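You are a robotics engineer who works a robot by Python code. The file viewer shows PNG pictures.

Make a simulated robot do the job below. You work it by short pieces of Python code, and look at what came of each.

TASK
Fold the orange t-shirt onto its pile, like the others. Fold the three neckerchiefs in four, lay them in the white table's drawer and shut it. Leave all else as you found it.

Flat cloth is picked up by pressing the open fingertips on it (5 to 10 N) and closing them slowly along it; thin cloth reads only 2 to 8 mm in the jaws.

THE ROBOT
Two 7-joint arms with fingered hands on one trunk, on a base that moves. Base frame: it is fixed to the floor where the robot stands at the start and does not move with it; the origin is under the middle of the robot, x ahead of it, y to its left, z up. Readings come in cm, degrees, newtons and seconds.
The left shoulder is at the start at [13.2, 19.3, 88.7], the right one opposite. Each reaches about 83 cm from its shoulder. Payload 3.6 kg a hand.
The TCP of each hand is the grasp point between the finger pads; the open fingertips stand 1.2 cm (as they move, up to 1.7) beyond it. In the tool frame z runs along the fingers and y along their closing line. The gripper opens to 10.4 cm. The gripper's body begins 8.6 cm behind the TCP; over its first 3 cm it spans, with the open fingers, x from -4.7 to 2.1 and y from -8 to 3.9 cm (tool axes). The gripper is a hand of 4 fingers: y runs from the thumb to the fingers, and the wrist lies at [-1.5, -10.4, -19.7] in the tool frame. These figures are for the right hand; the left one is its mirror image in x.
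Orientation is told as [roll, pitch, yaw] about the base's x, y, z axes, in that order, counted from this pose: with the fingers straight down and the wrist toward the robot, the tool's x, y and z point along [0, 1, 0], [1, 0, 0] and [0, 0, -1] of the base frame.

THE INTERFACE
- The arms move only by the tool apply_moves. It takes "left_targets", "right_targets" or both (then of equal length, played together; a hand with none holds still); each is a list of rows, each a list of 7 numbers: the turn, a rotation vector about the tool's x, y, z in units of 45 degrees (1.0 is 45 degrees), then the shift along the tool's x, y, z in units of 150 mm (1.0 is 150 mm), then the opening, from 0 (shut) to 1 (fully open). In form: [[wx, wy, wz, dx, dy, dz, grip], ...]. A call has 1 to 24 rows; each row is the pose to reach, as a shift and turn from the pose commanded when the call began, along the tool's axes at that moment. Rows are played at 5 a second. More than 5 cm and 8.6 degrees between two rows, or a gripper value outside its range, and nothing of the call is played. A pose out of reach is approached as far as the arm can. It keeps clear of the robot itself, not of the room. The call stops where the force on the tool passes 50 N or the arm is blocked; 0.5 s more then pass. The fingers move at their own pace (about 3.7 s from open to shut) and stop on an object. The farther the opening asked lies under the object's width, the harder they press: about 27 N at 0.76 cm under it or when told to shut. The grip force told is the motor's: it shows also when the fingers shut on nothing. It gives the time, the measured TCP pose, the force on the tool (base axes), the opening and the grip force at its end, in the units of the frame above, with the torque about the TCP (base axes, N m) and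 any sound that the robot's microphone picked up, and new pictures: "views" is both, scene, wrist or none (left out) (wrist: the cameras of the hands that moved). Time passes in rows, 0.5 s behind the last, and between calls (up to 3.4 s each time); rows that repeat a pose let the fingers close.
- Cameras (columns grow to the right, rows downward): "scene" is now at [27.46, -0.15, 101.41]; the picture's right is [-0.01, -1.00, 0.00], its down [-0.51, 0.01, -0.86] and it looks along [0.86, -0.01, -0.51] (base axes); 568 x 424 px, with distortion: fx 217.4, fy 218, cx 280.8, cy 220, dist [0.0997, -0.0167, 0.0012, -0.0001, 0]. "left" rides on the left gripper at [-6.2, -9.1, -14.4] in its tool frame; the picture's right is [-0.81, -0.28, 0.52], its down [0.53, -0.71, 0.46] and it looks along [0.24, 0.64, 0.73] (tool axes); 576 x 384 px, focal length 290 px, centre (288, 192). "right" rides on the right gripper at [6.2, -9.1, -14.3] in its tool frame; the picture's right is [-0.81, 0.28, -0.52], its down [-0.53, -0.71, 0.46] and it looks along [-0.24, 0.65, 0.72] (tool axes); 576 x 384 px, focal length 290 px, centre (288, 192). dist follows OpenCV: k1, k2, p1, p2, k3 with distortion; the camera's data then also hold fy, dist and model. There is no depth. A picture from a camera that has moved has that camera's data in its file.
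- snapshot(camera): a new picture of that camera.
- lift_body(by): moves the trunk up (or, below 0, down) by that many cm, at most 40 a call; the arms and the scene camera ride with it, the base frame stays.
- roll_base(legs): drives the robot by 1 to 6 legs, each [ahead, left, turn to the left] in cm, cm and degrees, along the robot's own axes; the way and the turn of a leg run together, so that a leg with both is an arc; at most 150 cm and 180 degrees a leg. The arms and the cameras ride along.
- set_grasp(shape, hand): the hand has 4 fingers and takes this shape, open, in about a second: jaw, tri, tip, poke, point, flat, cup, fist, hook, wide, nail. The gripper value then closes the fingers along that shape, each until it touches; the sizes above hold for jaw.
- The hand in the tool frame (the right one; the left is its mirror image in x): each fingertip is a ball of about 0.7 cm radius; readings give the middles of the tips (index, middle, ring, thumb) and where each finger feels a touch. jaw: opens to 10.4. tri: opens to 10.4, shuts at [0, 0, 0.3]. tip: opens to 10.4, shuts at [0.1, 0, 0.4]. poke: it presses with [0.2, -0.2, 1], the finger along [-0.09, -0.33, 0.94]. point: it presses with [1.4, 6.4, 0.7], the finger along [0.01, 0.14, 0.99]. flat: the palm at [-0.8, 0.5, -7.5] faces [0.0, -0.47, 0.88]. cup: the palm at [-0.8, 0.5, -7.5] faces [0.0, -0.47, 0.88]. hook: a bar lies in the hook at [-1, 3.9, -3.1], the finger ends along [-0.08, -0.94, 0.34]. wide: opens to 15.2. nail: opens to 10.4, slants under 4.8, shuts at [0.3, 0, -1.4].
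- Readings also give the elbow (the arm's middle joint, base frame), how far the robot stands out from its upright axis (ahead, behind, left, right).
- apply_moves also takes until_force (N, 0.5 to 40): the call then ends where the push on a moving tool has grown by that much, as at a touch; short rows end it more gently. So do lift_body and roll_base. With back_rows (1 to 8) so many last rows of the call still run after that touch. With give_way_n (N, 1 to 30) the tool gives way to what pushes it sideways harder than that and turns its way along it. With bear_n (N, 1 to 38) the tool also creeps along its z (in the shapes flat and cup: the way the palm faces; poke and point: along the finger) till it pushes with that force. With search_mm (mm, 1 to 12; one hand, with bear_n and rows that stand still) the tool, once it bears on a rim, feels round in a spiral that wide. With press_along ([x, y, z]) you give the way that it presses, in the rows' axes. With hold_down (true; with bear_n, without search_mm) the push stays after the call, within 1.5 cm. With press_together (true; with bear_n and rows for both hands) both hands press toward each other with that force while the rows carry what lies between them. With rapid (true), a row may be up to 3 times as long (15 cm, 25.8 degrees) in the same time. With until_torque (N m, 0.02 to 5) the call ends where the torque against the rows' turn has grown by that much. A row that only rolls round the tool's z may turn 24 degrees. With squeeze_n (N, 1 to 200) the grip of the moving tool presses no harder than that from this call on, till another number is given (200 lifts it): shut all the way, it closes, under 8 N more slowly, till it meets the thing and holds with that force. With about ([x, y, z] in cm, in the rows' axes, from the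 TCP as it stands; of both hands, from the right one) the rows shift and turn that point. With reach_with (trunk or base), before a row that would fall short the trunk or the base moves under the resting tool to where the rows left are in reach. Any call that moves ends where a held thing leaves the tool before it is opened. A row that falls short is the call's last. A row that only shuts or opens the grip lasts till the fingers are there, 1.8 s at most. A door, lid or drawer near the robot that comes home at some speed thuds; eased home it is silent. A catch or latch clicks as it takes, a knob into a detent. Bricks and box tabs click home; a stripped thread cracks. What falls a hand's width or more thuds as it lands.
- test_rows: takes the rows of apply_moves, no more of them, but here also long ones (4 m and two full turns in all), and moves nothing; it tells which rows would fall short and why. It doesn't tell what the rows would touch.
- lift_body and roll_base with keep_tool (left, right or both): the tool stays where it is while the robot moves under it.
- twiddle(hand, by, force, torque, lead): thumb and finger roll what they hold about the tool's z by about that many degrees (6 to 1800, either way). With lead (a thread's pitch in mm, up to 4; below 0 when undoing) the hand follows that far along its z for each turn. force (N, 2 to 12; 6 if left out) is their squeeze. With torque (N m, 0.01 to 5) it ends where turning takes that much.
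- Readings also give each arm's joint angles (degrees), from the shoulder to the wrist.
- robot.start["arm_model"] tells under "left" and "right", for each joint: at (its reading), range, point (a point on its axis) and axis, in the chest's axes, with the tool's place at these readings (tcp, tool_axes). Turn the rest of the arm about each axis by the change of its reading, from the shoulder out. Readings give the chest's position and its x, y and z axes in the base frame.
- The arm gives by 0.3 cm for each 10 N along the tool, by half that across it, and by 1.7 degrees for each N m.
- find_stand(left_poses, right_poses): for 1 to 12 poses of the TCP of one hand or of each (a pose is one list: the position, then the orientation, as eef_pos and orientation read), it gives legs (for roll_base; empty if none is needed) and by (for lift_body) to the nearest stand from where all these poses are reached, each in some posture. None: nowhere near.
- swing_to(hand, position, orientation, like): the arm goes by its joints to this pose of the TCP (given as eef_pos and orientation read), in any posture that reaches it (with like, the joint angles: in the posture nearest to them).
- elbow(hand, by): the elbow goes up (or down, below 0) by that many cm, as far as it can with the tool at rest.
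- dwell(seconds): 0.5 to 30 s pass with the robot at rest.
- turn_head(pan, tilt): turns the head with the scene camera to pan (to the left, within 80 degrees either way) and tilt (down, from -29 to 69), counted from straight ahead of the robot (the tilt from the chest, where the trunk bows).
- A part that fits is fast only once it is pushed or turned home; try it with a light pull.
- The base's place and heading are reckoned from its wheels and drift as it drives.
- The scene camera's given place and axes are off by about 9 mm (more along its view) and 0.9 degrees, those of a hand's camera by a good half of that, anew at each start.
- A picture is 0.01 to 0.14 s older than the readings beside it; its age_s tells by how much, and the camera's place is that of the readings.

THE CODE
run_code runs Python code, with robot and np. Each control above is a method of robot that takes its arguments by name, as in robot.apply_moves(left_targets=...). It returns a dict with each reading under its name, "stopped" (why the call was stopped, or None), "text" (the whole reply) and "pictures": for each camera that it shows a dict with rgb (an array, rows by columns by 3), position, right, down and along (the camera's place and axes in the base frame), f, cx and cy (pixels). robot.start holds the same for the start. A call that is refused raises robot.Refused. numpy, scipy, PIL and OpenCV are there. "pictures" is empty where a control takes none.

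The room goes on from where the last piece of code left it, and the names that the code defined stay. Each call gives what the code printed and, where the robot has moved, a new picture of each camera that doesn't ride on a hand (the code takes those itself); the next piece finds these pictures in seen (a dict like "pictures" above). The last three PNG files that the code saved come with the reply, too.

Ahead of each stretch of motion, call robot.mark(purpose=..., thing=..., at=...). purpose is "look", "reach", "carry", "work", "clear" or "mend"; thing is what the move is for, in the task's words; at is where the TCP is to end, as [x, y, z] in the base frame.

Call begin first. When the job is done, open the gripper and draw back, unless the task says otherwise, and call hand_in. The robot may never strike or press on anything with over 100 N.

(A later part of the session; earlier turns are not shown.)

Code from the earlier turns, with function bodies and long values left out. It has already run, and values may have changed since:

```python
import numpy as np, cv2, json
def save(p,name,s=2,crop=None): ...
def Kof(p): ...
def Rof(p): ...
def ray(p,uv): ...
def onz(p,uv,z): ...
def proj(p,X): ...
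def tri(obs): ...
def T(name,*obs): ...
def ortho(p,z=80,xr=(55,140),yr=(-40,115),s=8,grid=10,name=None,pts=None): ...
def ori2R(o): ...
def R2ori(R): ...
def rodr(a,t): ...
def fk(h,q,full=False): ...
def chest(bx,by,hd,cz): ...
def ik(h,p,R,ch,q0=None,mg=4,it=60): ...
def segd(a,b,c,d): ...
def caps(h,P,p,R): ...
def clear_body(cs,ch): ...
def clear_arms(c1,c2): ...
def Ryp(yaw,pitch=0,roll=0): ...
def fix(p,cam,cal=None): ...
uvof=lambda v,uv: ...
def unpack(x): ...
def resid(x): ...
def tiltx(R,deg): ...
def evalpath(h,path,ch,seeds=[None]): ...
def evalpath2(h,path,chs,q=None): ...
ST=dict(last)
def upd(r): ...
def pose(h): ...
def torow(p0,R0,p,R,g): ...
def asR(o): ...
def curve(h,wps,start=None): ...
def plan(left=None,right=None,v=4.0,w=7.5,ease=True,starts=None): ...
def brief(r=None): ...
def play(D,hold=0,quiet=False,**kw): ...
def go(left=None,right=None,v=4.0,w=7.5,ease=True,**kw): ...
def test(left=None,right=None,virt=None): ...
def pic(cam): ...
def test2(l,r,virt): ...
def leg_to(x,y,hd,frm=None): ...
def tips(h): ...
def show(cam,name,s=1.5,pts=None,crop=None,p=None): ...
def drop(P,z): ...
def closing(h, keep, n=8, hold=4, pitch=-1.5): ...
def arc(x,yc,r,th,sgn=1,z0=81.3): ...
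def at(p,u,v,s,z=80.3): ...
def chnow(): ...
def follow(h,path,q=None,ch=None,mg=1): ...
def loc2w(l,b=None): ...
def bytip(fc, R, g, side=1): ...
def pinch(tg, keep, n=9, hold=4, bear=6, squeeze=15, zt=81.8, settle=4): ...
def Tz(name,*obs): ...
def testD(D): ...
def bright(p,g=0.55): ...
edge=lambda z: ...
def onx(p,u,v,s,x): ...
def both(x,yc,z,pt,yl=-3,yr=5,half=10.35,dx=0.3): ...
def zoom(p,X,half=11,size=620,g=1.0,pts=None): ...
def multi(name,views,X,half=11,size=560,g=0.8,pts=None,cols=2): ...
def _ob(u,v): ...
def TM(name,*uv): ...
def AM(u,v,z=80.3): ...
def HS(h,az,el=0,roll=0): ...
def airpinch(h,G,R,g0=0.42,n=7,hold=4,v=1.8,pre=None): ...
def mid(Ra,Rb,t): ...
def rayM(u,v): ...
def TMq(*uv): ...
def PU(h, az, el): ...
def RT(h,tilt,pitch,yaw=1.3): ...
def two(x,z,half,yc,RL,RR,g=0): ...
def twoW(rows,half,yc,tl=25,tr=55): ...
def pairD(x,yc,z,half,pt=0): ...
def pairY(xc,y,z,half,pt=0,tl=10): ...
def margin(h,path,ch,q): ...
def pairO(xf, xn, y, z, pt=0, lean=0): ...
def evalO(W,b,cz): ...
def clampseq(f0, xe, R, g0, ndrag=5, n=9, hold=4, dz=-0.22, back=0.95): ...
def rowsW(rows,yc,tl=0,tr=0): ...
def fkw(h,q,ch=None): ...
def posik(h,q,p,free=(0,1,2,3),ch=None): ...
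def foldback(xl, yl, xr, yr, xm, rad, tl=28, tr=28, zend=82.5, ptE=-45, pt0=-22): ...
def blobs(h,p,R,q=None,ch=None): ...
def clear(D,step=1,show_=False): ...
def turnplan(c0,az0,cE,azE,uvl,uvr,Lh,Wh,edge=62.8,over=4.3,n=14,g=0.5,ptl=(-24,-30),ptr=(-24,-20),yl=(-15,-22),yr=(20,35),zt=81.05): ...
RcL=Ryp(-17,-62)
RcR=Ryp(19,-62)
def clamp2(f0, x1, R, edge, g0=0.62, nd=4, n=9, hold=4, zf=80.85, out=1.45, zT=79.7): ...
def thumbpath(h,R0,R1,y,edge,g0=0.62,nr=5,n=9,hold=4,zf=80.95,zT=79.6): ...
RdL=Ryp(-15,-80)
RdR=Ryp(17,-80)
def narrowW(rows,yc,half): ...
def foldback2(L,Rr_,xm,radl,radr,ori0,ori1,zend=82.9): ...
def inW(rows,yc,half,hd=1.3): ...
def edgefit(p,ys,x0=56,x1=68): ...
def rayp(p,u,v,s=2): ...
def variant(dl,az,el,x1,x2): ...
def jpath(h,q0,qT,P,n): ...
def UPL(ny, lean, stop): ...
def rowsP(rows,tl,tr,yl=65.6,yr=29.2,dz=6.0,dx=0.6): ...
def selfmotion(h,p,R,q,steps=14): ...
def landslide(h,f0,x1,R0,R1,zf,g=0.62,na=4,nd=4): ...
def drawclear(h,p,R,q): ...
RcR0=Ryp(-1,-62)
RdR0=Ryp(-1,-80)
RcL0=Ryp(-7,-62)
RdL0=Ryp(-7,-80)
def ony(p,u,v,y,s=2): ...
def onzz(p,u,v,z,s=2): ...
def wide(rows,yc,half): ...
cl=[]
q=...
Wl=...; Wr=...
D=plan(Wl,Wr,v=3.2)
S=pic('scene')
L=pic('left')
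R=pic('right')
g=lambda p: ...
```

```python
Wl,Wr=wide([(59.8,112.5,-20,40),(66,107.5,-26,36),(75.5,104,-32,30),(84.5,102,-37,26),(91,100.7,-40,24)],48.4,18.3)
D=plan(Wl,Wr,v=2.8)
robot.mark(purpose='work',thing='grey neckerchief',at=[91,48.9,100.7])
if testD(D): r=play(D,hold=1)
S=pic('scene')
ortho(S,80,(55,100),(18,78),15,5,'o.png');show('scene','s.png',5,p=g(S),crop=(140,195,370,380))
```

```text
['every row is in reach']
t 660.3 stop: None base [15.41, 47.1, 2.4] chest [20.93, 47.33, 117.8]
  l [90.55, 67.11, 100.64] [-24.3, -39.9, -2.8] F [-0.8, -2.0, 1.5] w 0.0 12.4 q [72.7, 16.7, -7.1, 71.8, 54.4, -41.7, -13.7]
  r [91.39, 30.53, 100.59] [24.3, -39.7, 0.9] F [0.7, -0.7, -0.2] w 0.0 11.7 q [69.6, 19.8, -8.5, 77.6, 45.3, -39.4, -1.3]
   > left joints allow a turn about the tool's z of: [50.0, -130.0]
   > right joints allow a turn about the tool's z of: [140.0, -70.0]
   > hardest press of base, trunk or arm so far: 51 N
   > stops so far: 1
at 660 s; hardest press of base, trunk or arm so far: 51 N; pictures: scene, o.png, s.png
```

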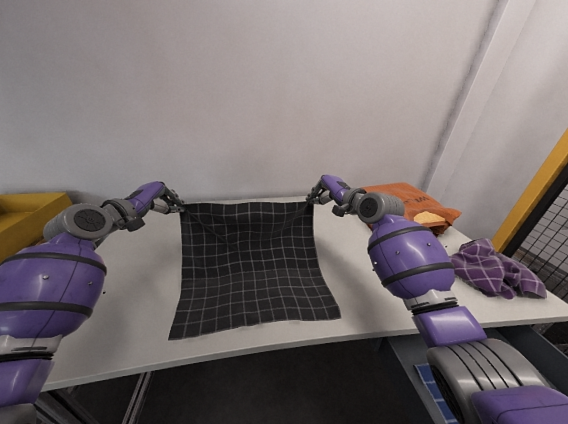

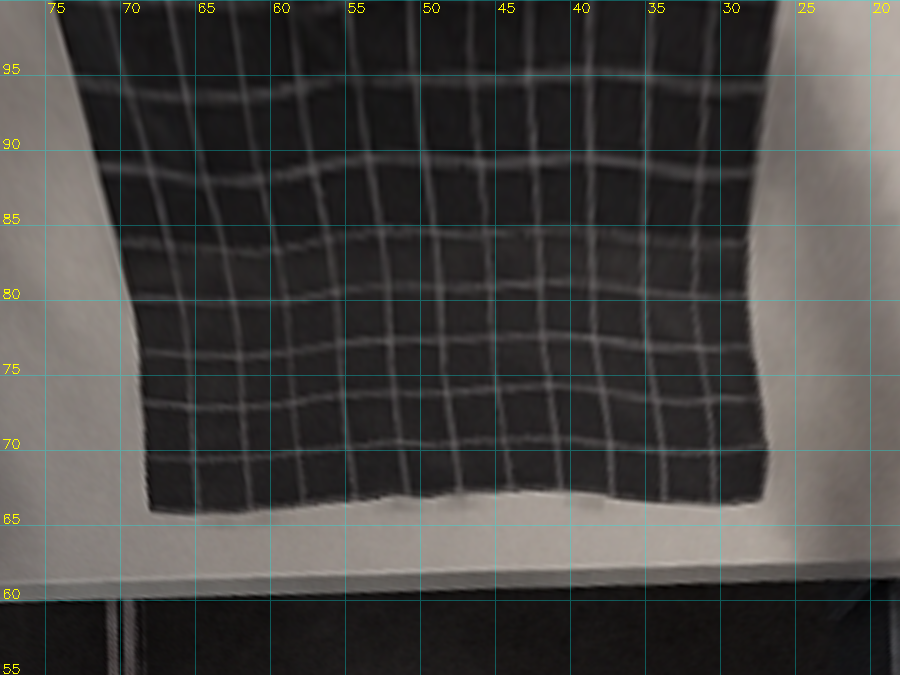

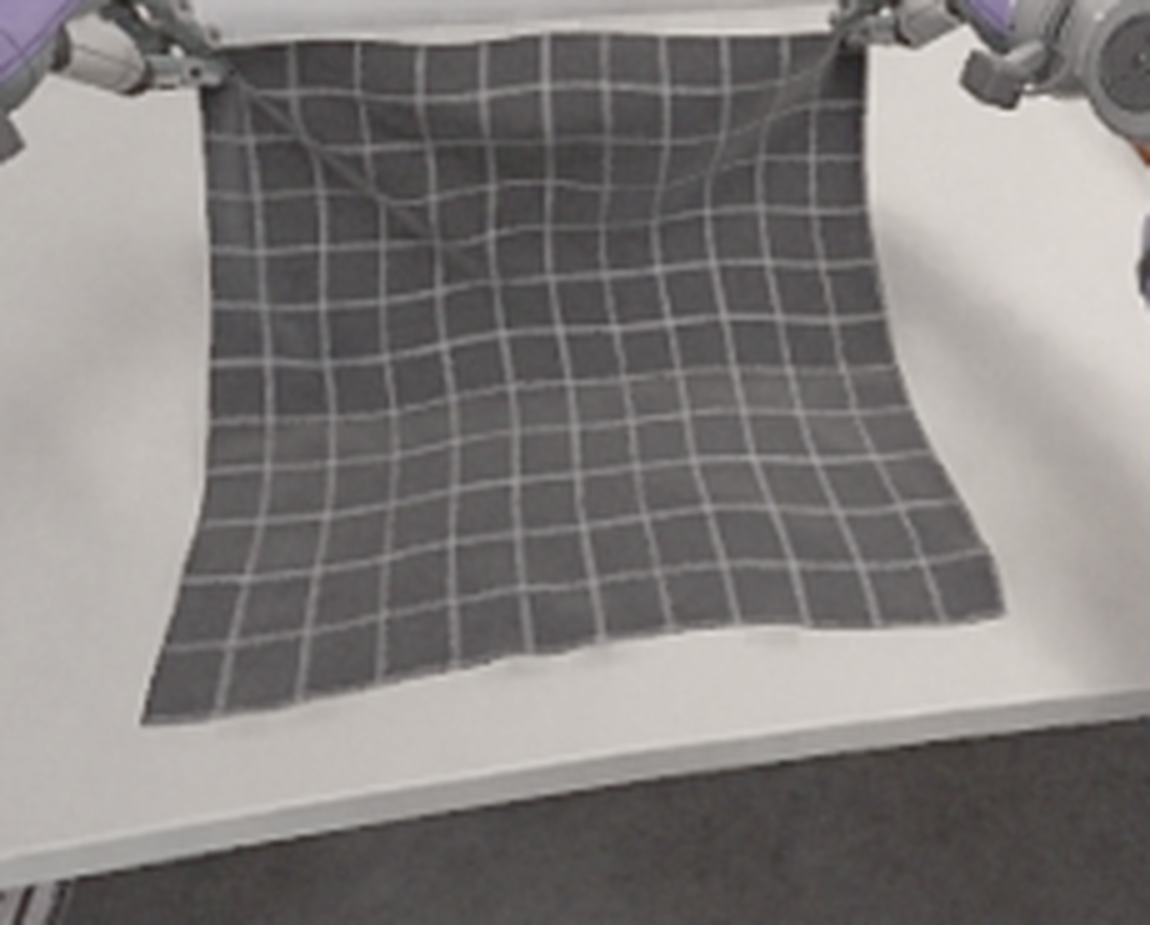

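```python
Wl,Wr=foldback2((68.6,65.9),(69.2,29.4),86.3,16.4,16.4,(-40,24,0),(-46,12,2),zend=82.6)
D=plan(Wl,Wr,v=2.6)
q=np.array(ST['right_joint angles']);cl=[]
for p,R_,g_ in D['right']:
    c,q,P=drawclear('right',p,R_,q);cl.append(c)
print(min(cl),len(cl))
robot.mark(purpose='work',thing='grey neckerchief',at=[68.9,47.6,82.6])
if min(cl)>2.5 and testD(D): r=play(D,hold=1)
S=pic('scene'); L=pic('left');R=pic('right')
ortho(S,80.4,(55,95),(18,78),15,5,'o.png');show('left','l.png',2,p=g(L));show('right','r.png',2,p=g(R))
```

```text
4.7 14
['every row is in reach']
t 664.0 stop: None base [15.41, 47.1, 2.4] chest [20.96, 47.32, 117.71]
  l [68.59, 65.95, 82.61] [-12.1, -46.0, -0.7] F [-1.0, -1.4, 1.8] w 0.0 12.1 q [17.6, 14.3, -3.3, 111.2, 29.8, -16.1, -7.7]
  r [69.21, 29.38, 82.53] [11.8, -46.2, 3.6] F [1.3, -0.6, -0.3] w 0.0 11.9 q [15.1, 18.5, -1.5, 111.8, 28.6, -13.7, -2.5]
   > left joints allow a turn about the tool's z of: [290.0, -10.0]
   > right joints allow a turn about the tool's z of: [10.0, -280.0]
   > hardest press of base, trunk or arm so far: 51 N
   > stops so far: 1
at 664 s; hardest press of base, trunk or arm so far: 51 N; pictures: scene, o.png, l.png, r.png
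```

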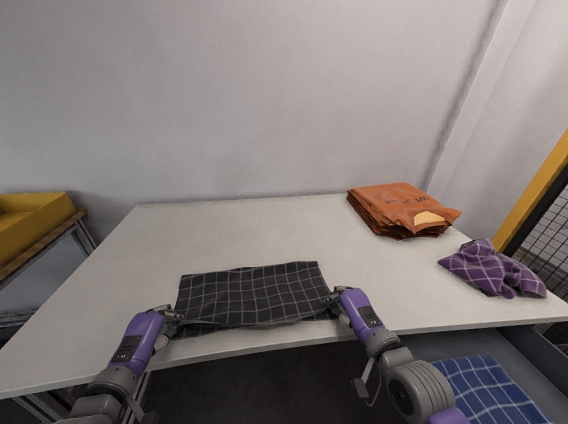

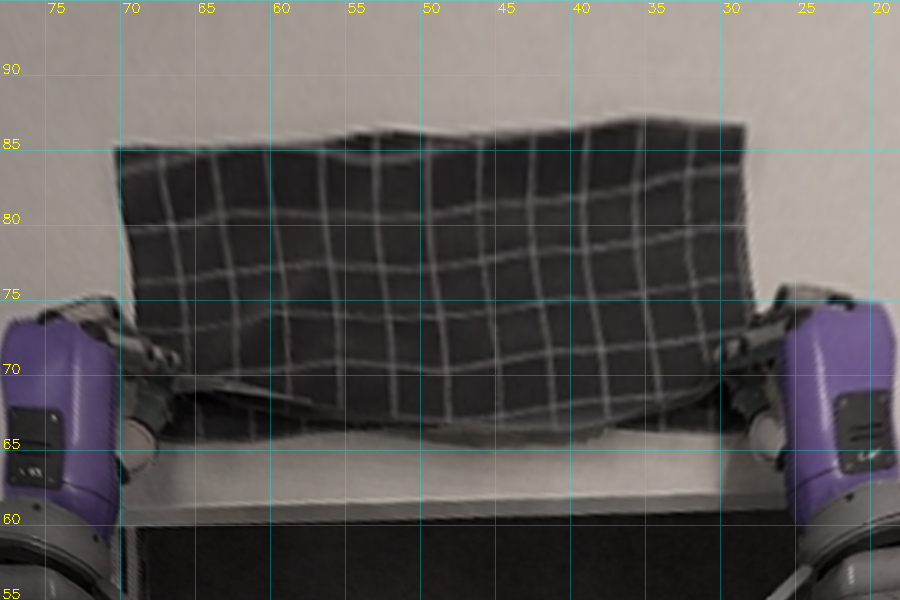

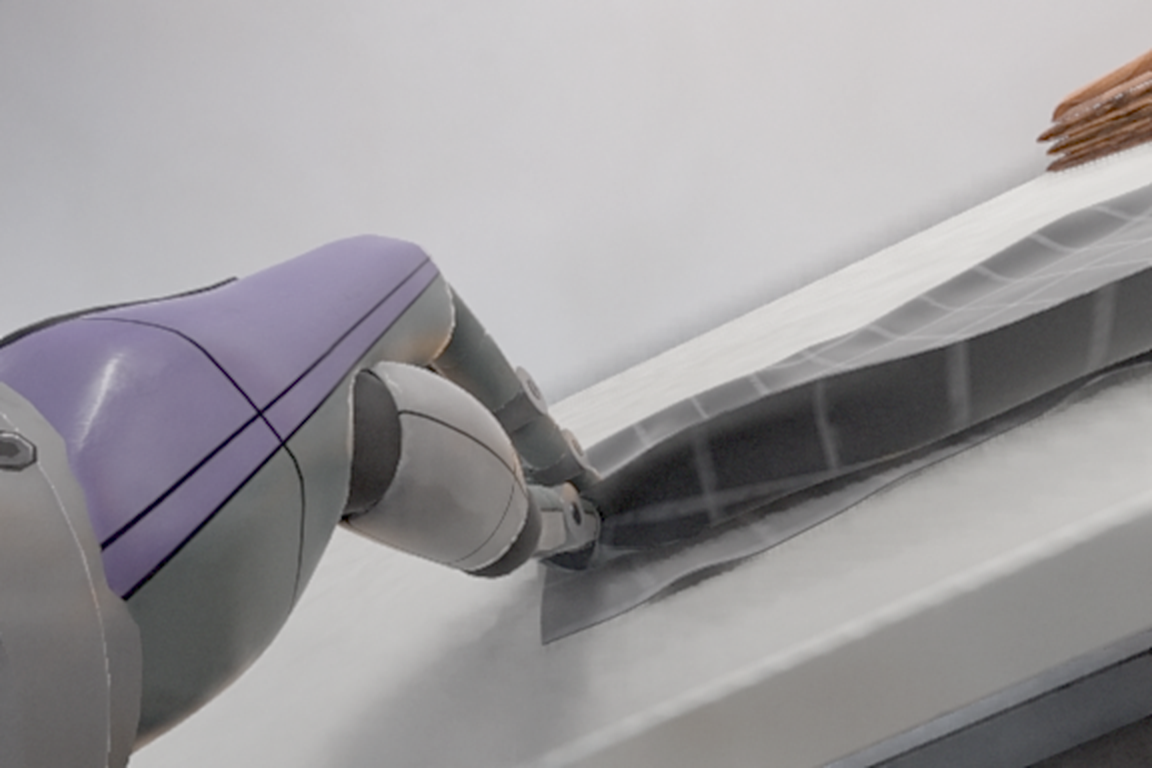

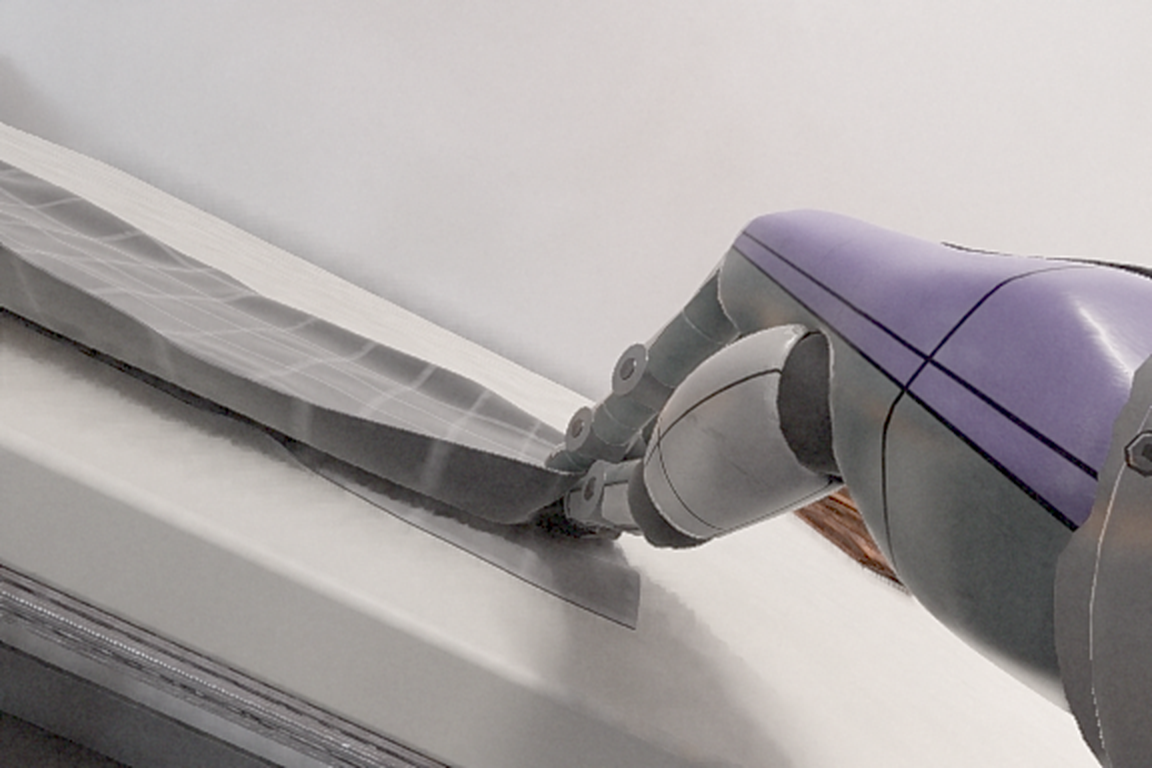

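```python
robot.mark(purpose='clear',thing='grey neckerchief',at=[68,47.6,88])
D={};starts={}
for h,s in(('left',1),('right',-1)):
    p,R_=pose(h);seq=[]
    for i in range(5):
        t=min(1,(i+1)/4);seq.append((p+np.array([-0.9,0.2*s,0.7])*t,R_,0.28*t))
    seq+=[(p+np.array([-2.2,1.0*s,1.3]),R_,0.3),(p+np.array([-3.4,1.8*s,2.8]),R_,0.32)]
    D[h]=seq;starts[h]=(seq[-1][0],R_)
TP=turnplan((75.7,47.9),91.3,(79.2,49),-5,(10.3,0),(-14.2,1),20.5,10.2,edge=61.9,yl=(-15,-40),yr=(20,5),ptl=(-24,-31),ptr=(-24,-24),g=0.42)
W={h:[(starts[h][0]+[2,0,3.2],mid(starts[h][1],TP[h][0][1],0.35),0.38),(TP[h][0][0]+[0,0,4.5],TP[h][0][1],0.42)] for h in D}
D2=plan(W['left'],W['right'],v=3.5,starts=starts)
D={h:D[h]+[(p,R_,max(0.32,g_)) for p,R_,g_ in D2[h]] for h in D}
q=np.array(ST['right_joint angles']);cl=[]
for p,R_,g_ in D['right']:
    c,q,P=drawclear('right',p,R_,q);cl.append(c)
print(cl)
if min(cl)>2.5 and testD(D): r=play(D)
S=pic('scene'); L=pic('left');R=pic('right')
ortho(S,80.4,(55,95),(18,78),15,5,'o.png');show('left','l.png',2,p=g(L));show('right','r.png',2,p=g(R))
```

```text
[4.7, 4.8, 4.9, 5.0, 5.0, 5.3, 6.2, 7.2, 7.4, 6.4, 5.4, 5.5, 6.3, 7.0]
['every row is in reach']
t 667.8 stop: None base [15.41, 47.1, 2.4] chest [20.95, 47.35, 117.78]
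  l [77.89, 57.57, 86.95] [0.1, -23.8, -15.1] F [-0.5, -1.1, 1.0] w 4.21 0.1 q [51.3, 12.0, -20.1, 101.1, 13.2, -57.7, 7.7]
  r [79.44, 34.61, 87.03] [0.1, -23.8, 19.8] F [1.4, -0.7, -0.3] w 4.33 0.0 q [50.3, 19.0, -13.3, 100.0, 25.0, -55.7, 0.2]
   > left joints allow a turn about the tool's z of: [190.0, -60.0]
   > right joints allow a turn about the tool's z of: [200.0, -180.0]
   > hardest press of base, trunk or arm so far: 51 N
   > stops so far: 1
at 668 s; hardest press of base, trunk or arm so far: 51 N; pictures: scene, o.png, l.png, r.png
```

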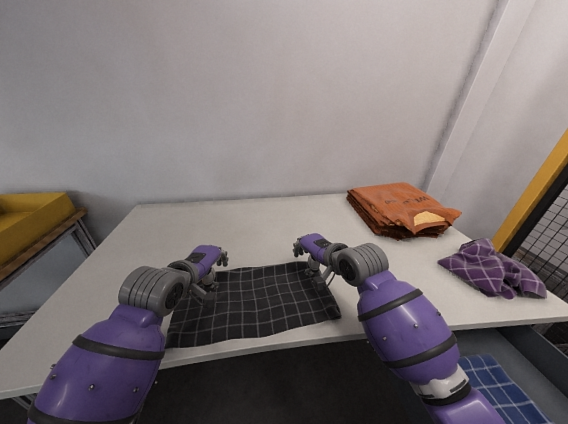

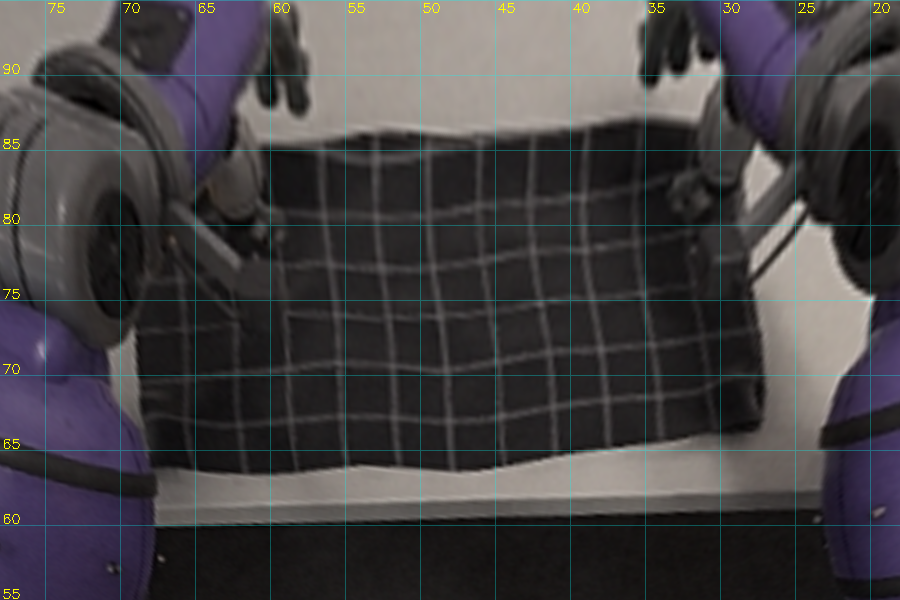

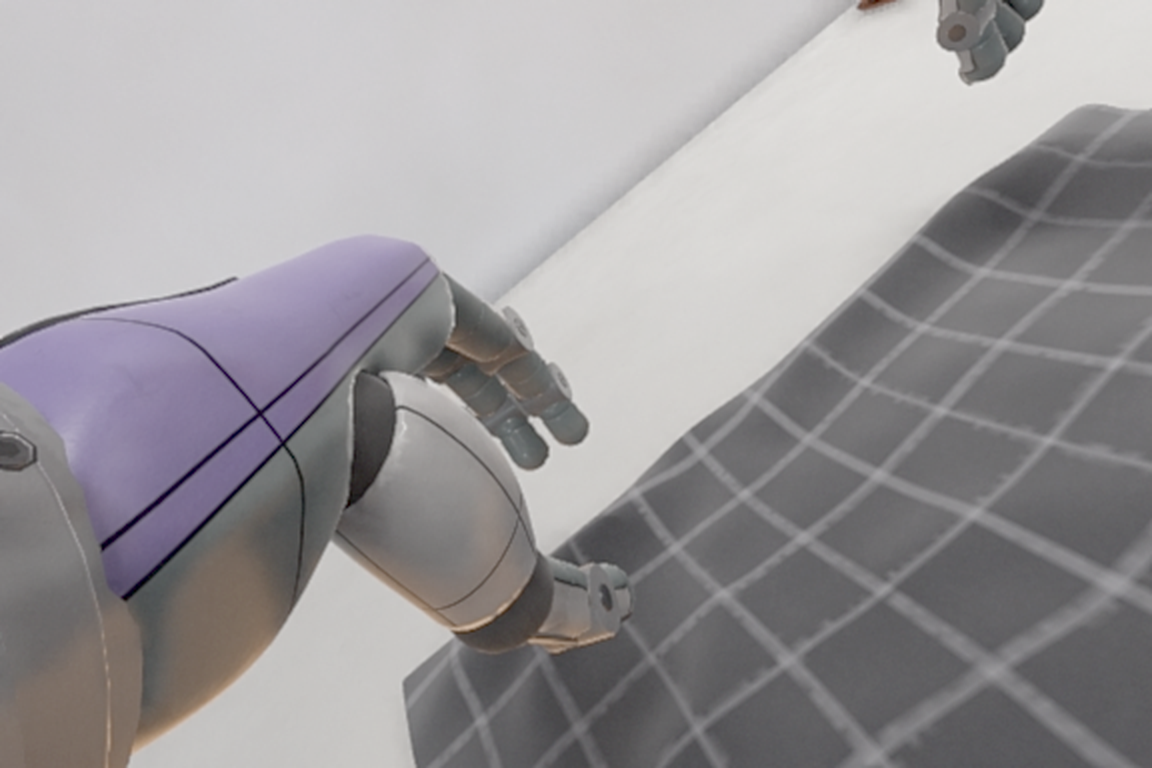

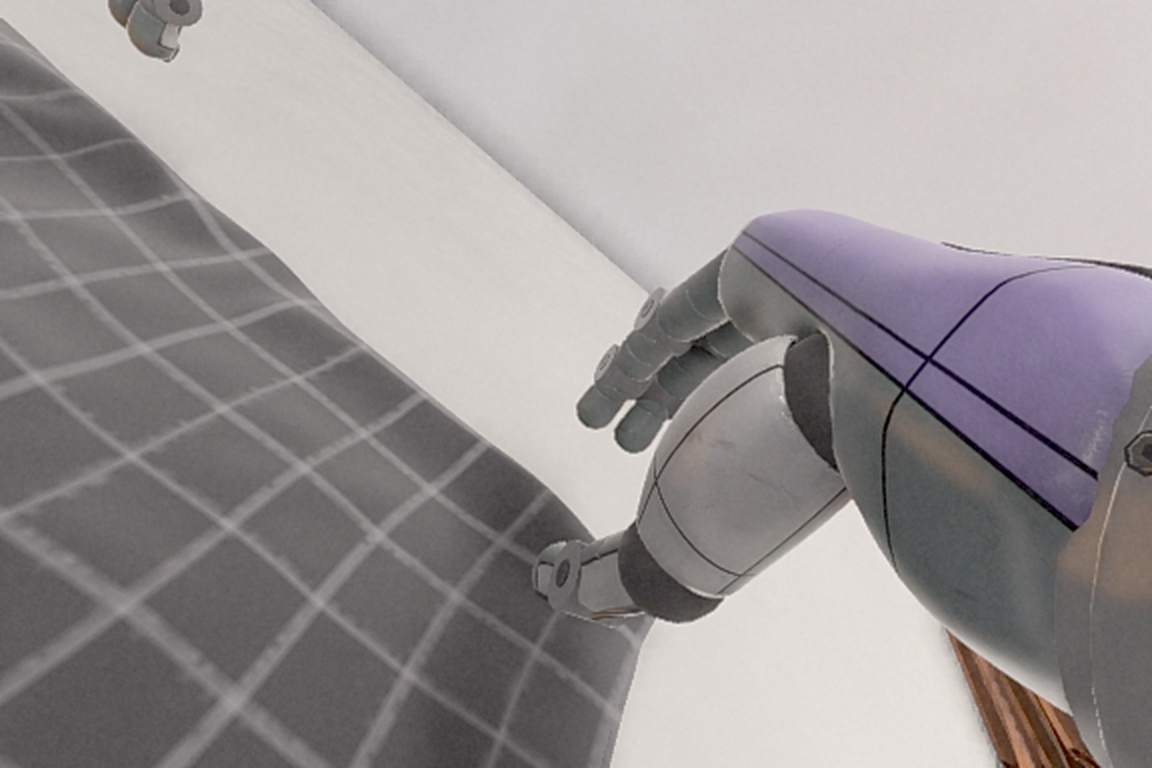

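```python
print(clear(TP,2))
q=np.array(ST['right_joint angles']);cl=[]
for p,R_,g_ in TP['right'][::2]:
    c,q,P=drawclear('right',p,R_,q);cl.append(c)
print(cl);ok=testD(TP)
if ok and min(cl)>2.5:
    robot.mark(purpose='work',thing='grey neckerchief',at=TP['left'][-1][0].round(1).tolist())
    r=play({h:[(x[0][0]+[0,0,dz],x[0][1],0.42) for dz in(2.6,1.0,0.2,0)] for h,x in TP.items()},quiet=True)
    print(r['left_force'],r['right_force'],tips('left')[3].round(2),tips('right')[3].round(2))
    D={h:[x[0]]*3+x[1:] for h,x in TP.items()}
    ax={h:pose(h)[1].T@np.array([0,0,-1.]) for h in D};print(ax)
    r=play(D,bear_n=5,press_along=((ax['left']+ax['right'])/2).round(3).tolist())
    print(tips('left')[3].round(2),tips('right')[3].round(2))
S=pic('scene'); L=pic('left');R=pic('right')
ortho(S,80.4,(52,105),(22,78),13,5,'o.png');show('scene','s.png',2,p=S)
```

```text
[(np.float64(14.1), 8, 8), (np.float64(14.4), 8, 8), (np.float64(14.8), 8, 8), (np.float64(13.6), 8, 1), (np.float64(9.6), 8, 1), (np.float64(5.8), 8, 1), (np.float64(2.8), 8, 1), (np.float64(1.0), 8, 1)]
[6.2, 5.4, 4.7, 5.4, 7.5, 10.8, 14.2, 16.6]
['every row is in reach']
[-0.7, -0.6, 1.3] [0.7, -0.3, -0.2] [75.5  58.2  81.07] [76.98 33.61 80.99]
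{'left': array([-0.  , -0.41,  0.91]), 'right': array([ 0.  , -0.41,  0.91])}
t 672.9 stop: None base [15.41, 47.1, 2.4] chest [20.9, 47.32, 117.78]
  l [91.29, 47.15, 82.72] [0.1, -30.7, -39.2] F [-0.5, -0.7, 2.9] w 4.19 0.1 q [90.0, -5.8, -22.0, 13.2, 89.0, -29.5, -81.9]
  r [67.49, 49.4, 82.49] [-0.2, -24.0, 5.1] F [1.3, -1.1, 4.3] w 4.54 0.0 q [26.3, -12.5, -24.1, 112.3, -30.1, -56.2, 17.0]
   > left_touch: [-, -, -, [-0.32, -3.15, 1.21]]
   > left hand out of reach, approached as far as the arm can: row 17 (row 17: the arm is stretched; short by 0.7 cm and 1.0 degrees)
   > left joints allow a turn about the tool's z of: [0.0, 0.0]
   > right joints allow a turn about the tool's z of: [0.0, -190.0]
   > hardest press of base, trunk or arm so far: 51 N
   > stops so far: 1
[89.51 48.63 80.99] [64.81 49.22 81.  ]
at 673 s; hardest press of base, trunk or arm so far: 51 N; pictures: scene, o.png, s.png
```

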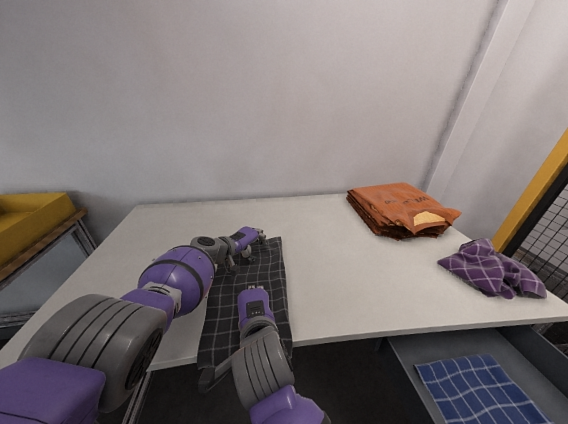

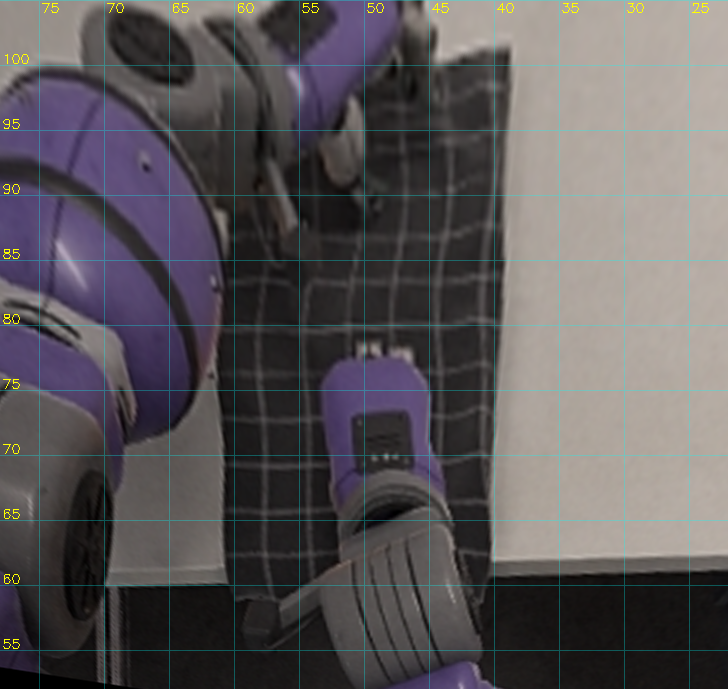

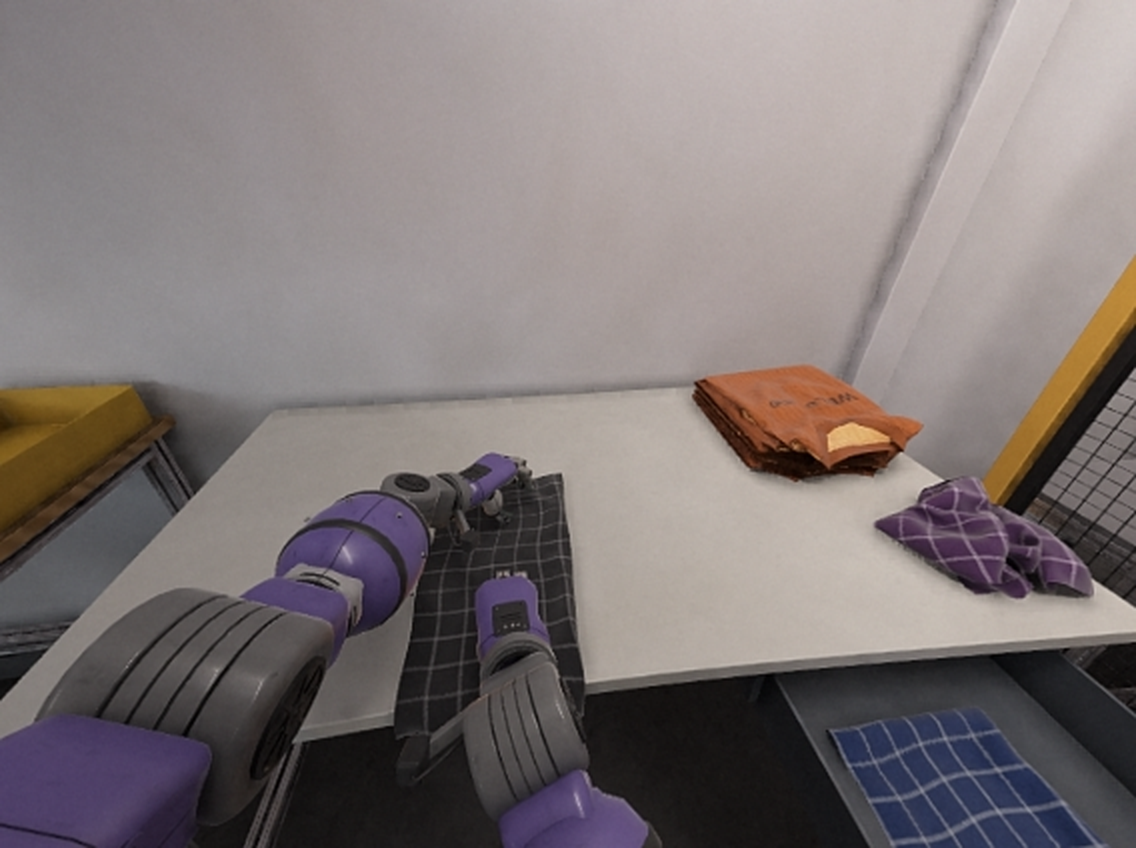

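```python
pl,Rl=pose('left');pr,Rr0=pose('right')
FL=np.array([57.5,57.4,82.7]);FR=np.array([57.8,43.0,82.7])
Wl=[(pl+[-1.2,0.5,2.6],Rl,0.42),([76,55,90],mid(Rl,RcL,.35),0.48),([59,58.5,88],RcL,0.6),(bytip(FL,RcL,0.62),RcL,0.62)]
Wr=[(pr+[-0.6,-0.3,2.6],Rr0,0.42),([60,43,87.5],mid(Rr0,RcR,.6),0.52),([56,42.2,83],RcR,0.62),(bytip(FR,RcR,0.62),RcR,0.62)]
D=plan(Wl,Wr,v=4);print(len(D['left']),clear(D,2))
q=np.array(ST['right_joint angles']);cl=[]
for p,R_,g_ in D['right'][::2]+D['right'][-1:]:
    c,q,P=drawclear('right',p,R_,q);cl.append(c)
print(cl)
for h in D: print(h,[(x[0]+x[1]@np.array([0,-(x[2]*5.2+.72),.3])).round(1).tolist() for x in D[h][2::2]])
follow('left',[(x[0].round(1),x[1]) for x in D['left'][::2]+D['left'][-1:]]);follow('right',[(x[0].round(1),x[1]) for x in D['right'][::3]+D['right'][-1:]])
testD(D)
```

```text
13 [(np.float64(1.0), 8, 1), (np.float64(3.8), 8, 1), (np.float64(9.2), 8, 1), (np.float64(11.6), 8, 1), (np.float64(11.5), 8, 8), (np.float64(9.8), 8, 8), (np.float64(8.8), 8, 8)]
[17.2, 15.3, 14.3, 14.2, 12.9, 11.0, 10.7, 10.7]
left [[82.9, 52.0, 86.3], [76.1, 55.5, 87.6], [68.7, 57.5, 87.1], [61.2, 58.8, 85.8], [55.4, 58.9, 81.5], [53.9, 58.5, 75.8]]
right [[61.6, 46.1, 84.8], [58.6, 43.0, 84.9], [56.5, 42.1, 83.9], [54.9, 41.8, 81.3], [54.3, 41.7, 77.8], [54.2, 41.8, 75.8]]
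l [90.6 47.4 84.5] [ 83.   1. -32.  35.  77. -30. -57.] e0.0 elb [ 49.  67. 101.]
l [84.8 50.7 88.4] [ 68.  16. -34.  75.  52. -31. -21.] e0.0 elb [43. 74. 95.]
l [78.  54.3 89.9] [ 52.  23. -27.  99.  40. -32. -10.] e0.0 elb [36. 78. 91.]
l [70.5 56.5 89.8] [ 32.  23. -18. 116.  29. -25.  -5.] e0.0 elb [26. 78. 88.]
l [62.8 58.1 89. ] [ 11.  20. -13. 125.  21.  -9.  -7.] e0.0 elb [15. 77. 88.]
l [56.9 58.4 85.1] [ -2.  19. -14. 121.  18.  13. -10.] e0.0 elb [ 9. 75. 90.]
l [55.4 58.  79.4] [ -2.  19. -18. 109.  17.  24. -10.] e0.0 elb [ 9. 75. 90.]
l [55.4 58.  79.4] [ -2.  19. -18. 109.  17.  24. -10.] e0.0 elb [ 9. 75. 90.]
r [67.1 49.2 84.4] [ 27. -13. -25. 116. -30. -60.  15.] e0.0 elb [25. 36. 87.]
r [62.3 44.7 87.2] [ 12.   1. -24. 131. -24. -42.  17.] e0.0 elb [17. 29. 86.]
r [58.4 42.6 86.9] [ -1.   6. -18. 131. -27. -14.  23.] e0.0 elb [11. 25. 88.]
r [56.  42.2 83.1] [ -7.   1. -10. 118. -29.  17.  24.] e0.0 elb [ 8. 27. 90.]
r [55.7 42.3 79.4] [ -6.  -2.  -8. 109. -28.  25.  22.] e0.0 elb [ 8. 29. 89.]
r [55.7 42.3 79.4] [ -6.  -2.  -8. 109. -28.  25.  22.] e0.0 elb [ 8. 29. 89.]
['every row is in reach']
at 673 s; hardest press of base, trunk or arm so far: 51 N; pictures: scene
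```

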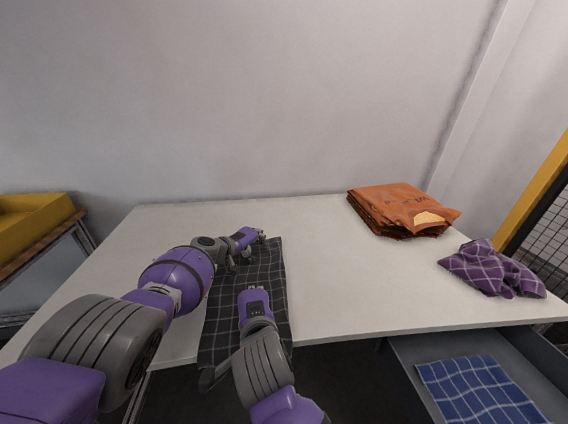

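```python
import inspect
print(type(D), {k:(np.array(v).shape if hasattr(v,'__len__') else v) for k,v in D.items()} if isinstance(D,dict) else len(D))
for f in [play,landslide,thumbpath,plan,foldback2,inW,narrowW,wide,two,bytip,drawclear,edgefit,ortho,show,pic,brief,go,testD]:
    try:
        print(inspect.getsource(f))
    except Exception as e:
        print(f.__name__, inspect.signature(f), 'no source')
```

```text
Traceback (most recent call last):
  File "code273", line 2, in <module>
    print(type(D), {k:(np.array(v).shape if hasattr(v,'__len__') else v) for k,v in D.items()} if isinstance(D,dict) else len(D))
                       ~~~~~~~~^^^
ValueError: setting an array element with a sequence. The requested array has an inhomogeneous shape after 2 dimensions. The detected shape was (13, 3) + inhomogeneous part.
at 673 s; hardest press of base, trunk or arm so far: 51 N; pictures: none, as the robot has not moved
```

```python
for h in D: print(h,[ (np.round(x[0],1).tolist(),round(x[2],2)) for x in D[h]])
print([R2ori(R).round(1) for R in (RcL,RcR,RdL,RdR,RcL0,RcR0,RdL0,RdR0)])
```

```text
left [([90.6, 47.4, 84.5], np.float64(0.42)), ([87.9, 48.8, 86.9], np.float64(0.43)), ([84.8, 50.7, 88.4], np.float64(0.45)), ([81.5, 52.6, 89.3], np.float64(0.46)), ([78.0, 54.3, 89.9], np.float64(0.47)), ([74.3, 55.5, 90.0], np.float64(0.49)), ([70.5, 56.5, 89.8], np.float64(0.52)), ([66.7, 57.4, 89.5], np.float64(0.54)), ([62.8, 58.1, 89.0], np.float64(0.57)), ([59.2, 58.5, 88.1], np.float64(0.6)), ([56.9, 58.4, 85.1], np.float64(0.61)), ([55.7, 58.2, 81.3], np.float64(0.62)), ([55.4, 58.0, 79.4], np.float64(0.62))]
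right [([67.1, 49.2, 84.4], np.float64(0.42)), ([65.7, 48.1, 86.0], np.float64(0.44)), ([64.0, 46.4, 86.8], np.float64(0.46)), ([62.3, 44.7, 87.2], np.float64(0.49)), ([60.7, 43.4, 87.5], np.float64(0.51)), ([59.5, 42.9, 87.4], np.float64(0.53)), ([58.4, 42.6, 86.9], np.float64(0.55)), ([57.5, 42.4, 85.9], np.float64(0.57)), ([56.6, 42.3, 84.7], np.float64(0.59)), ([56.0, 42.2, 83.1], np.float64(0.62)), ([55.8, 42.2, 81.4], np.float64(0.62)), ([55.7, 42.2, 80.1], np.float64(0.62)), ([55.7, 42.3, 79.4], np.float64(0.62))]
[array([ -0., -62., -17.]), array([ -0., -62.,  19.]), array([  0., -80., -15.]), array([  0., -80.,  17.]), array([ -0., -62.,  -7.]), array([ -0., -62.,  -1.]), array([ -0., -80.,  -7.]), array([ -0., -80.,  -1.])]
at 673 s; hardest press of base, trunk or arm so far: 51 N; pictures: none, as the robot has not moved
```

```python
robot.mark(purpose='reach',thing='grey neckerchief (near end of the folded strip)',at=[55.7,42.3,79.4])
r=play(D)
S=pic('scene');L=pic('left');R_=pic('right')
ortho(S,80.3,(52,108),(28,74),s=16,grid=5,name='a.png')
show('left','b.png',1.6,p=g(L));show('right','c.png',1.6,p=g(R_))
print(edgefit(S,[30,35,66,70]))
```

```text
t 676.9 stop: None base [15.41, 47.1, 2.4] chest [20.95, 47.33, 117.77]
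  l [55.53, 58.03, 79.17] [-0.2, -62.2, -16.6] F [-1.5, -1.5, 2.1] w 6.45 0.2 q [-1.5, 18.7, -18.1, 108.7, 16.7, 24.8, -9.8]
  r [55.7, 42.36, 79.2] [0.0, -62.1, 19.1] F [1.1, -0.8, -0.5] w 6.52 0.0 q [8.0, 29.5, -39.4, 108.7, -121.2, -37.2, 131.2]
   > left joints allow a turn about the tool's z of: [260.0, -30.0]
   > right joints allow a turn about the tool's z of: [50.0, -260.0]
   > hardest press of base, trunk or arm so far: 51 N
   > stops so far: 1
[(30, np.float64(62.4)), (35, np.float64(62.25)), (66, np.float64(61.4)), (70, np.float64(61.25))]
at 677 s; hardest press of base, trunk or arm so far: 51 N; pictures: scene, a.png, b.png, c.png
```

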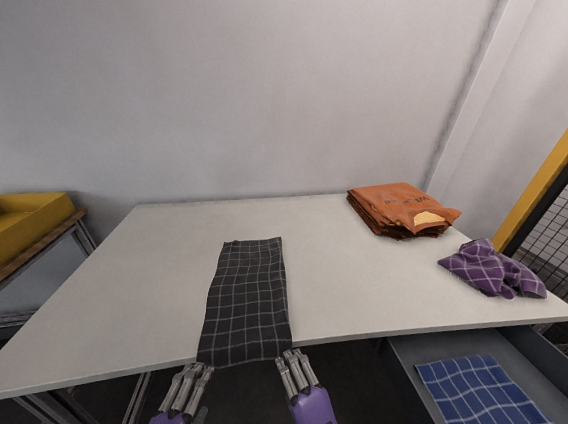

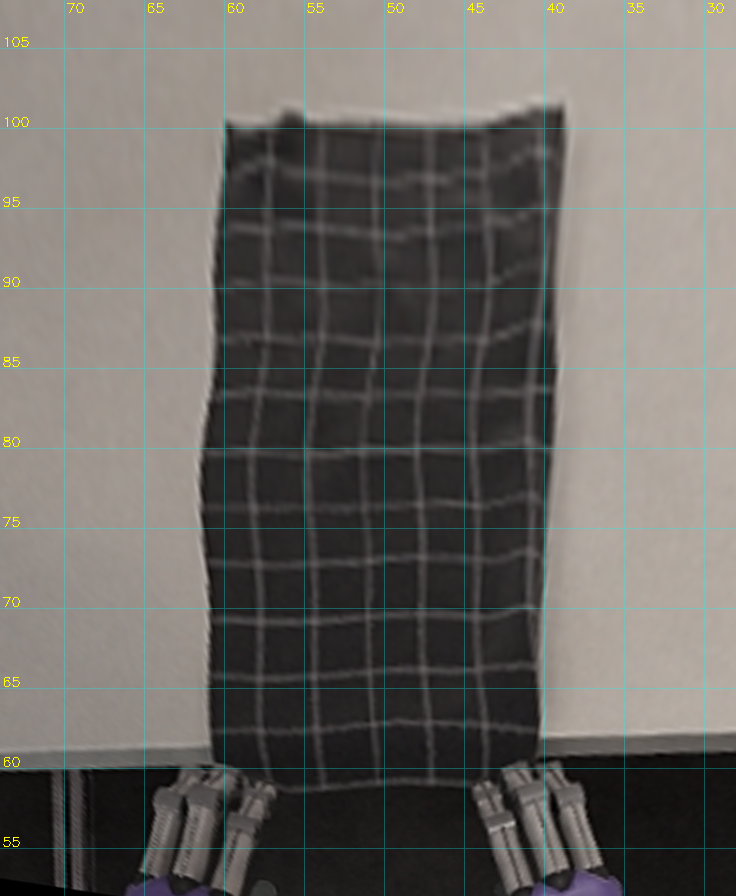

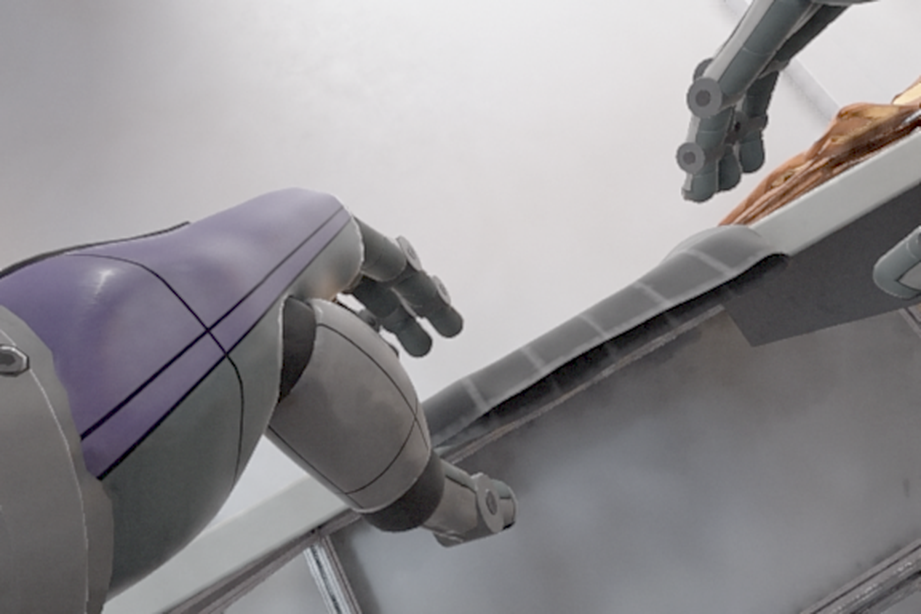

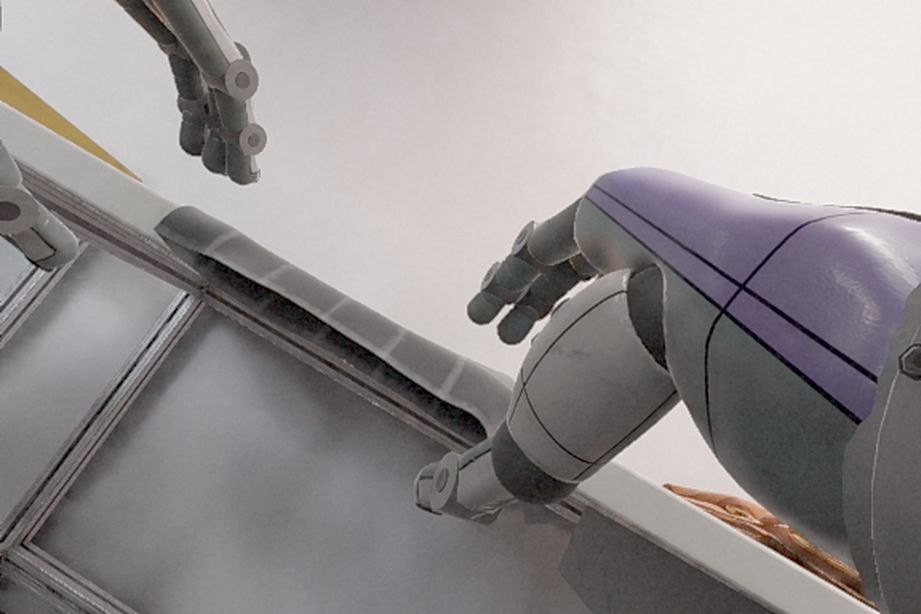

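```python
multi('a.png',[g(R_),g(L)],[60.3,58.5,79],half=5,size=640,g=0.8,pts=[[60,57,79],[60,58,79],[60,59,79],[60,60,79]])
multi('b.png',[g(R_),g(L)],[60.3,42,79],half=5,size=640,g=0.8,pts=[[60,41,79],[60,42,79],[60,43,79],[60,44,79]])
print(tips('left').round(1),tips('right').round(1))
```

```text
[[57.5 56.9 82.4]
 [57.8 58.4 82.5]
 [58.1 60.1 82.6]
 [54.  58.4 75.5]] [[57.5 43.6 82.5]
 [58.1 42.1 82.4]
 [58.4 40.3 82.6]
 [54.2 41.8 75.5]]
at 677 s; hardest press of base, trunk or arm so far: 51 N; pictures: a.png, b.png
```

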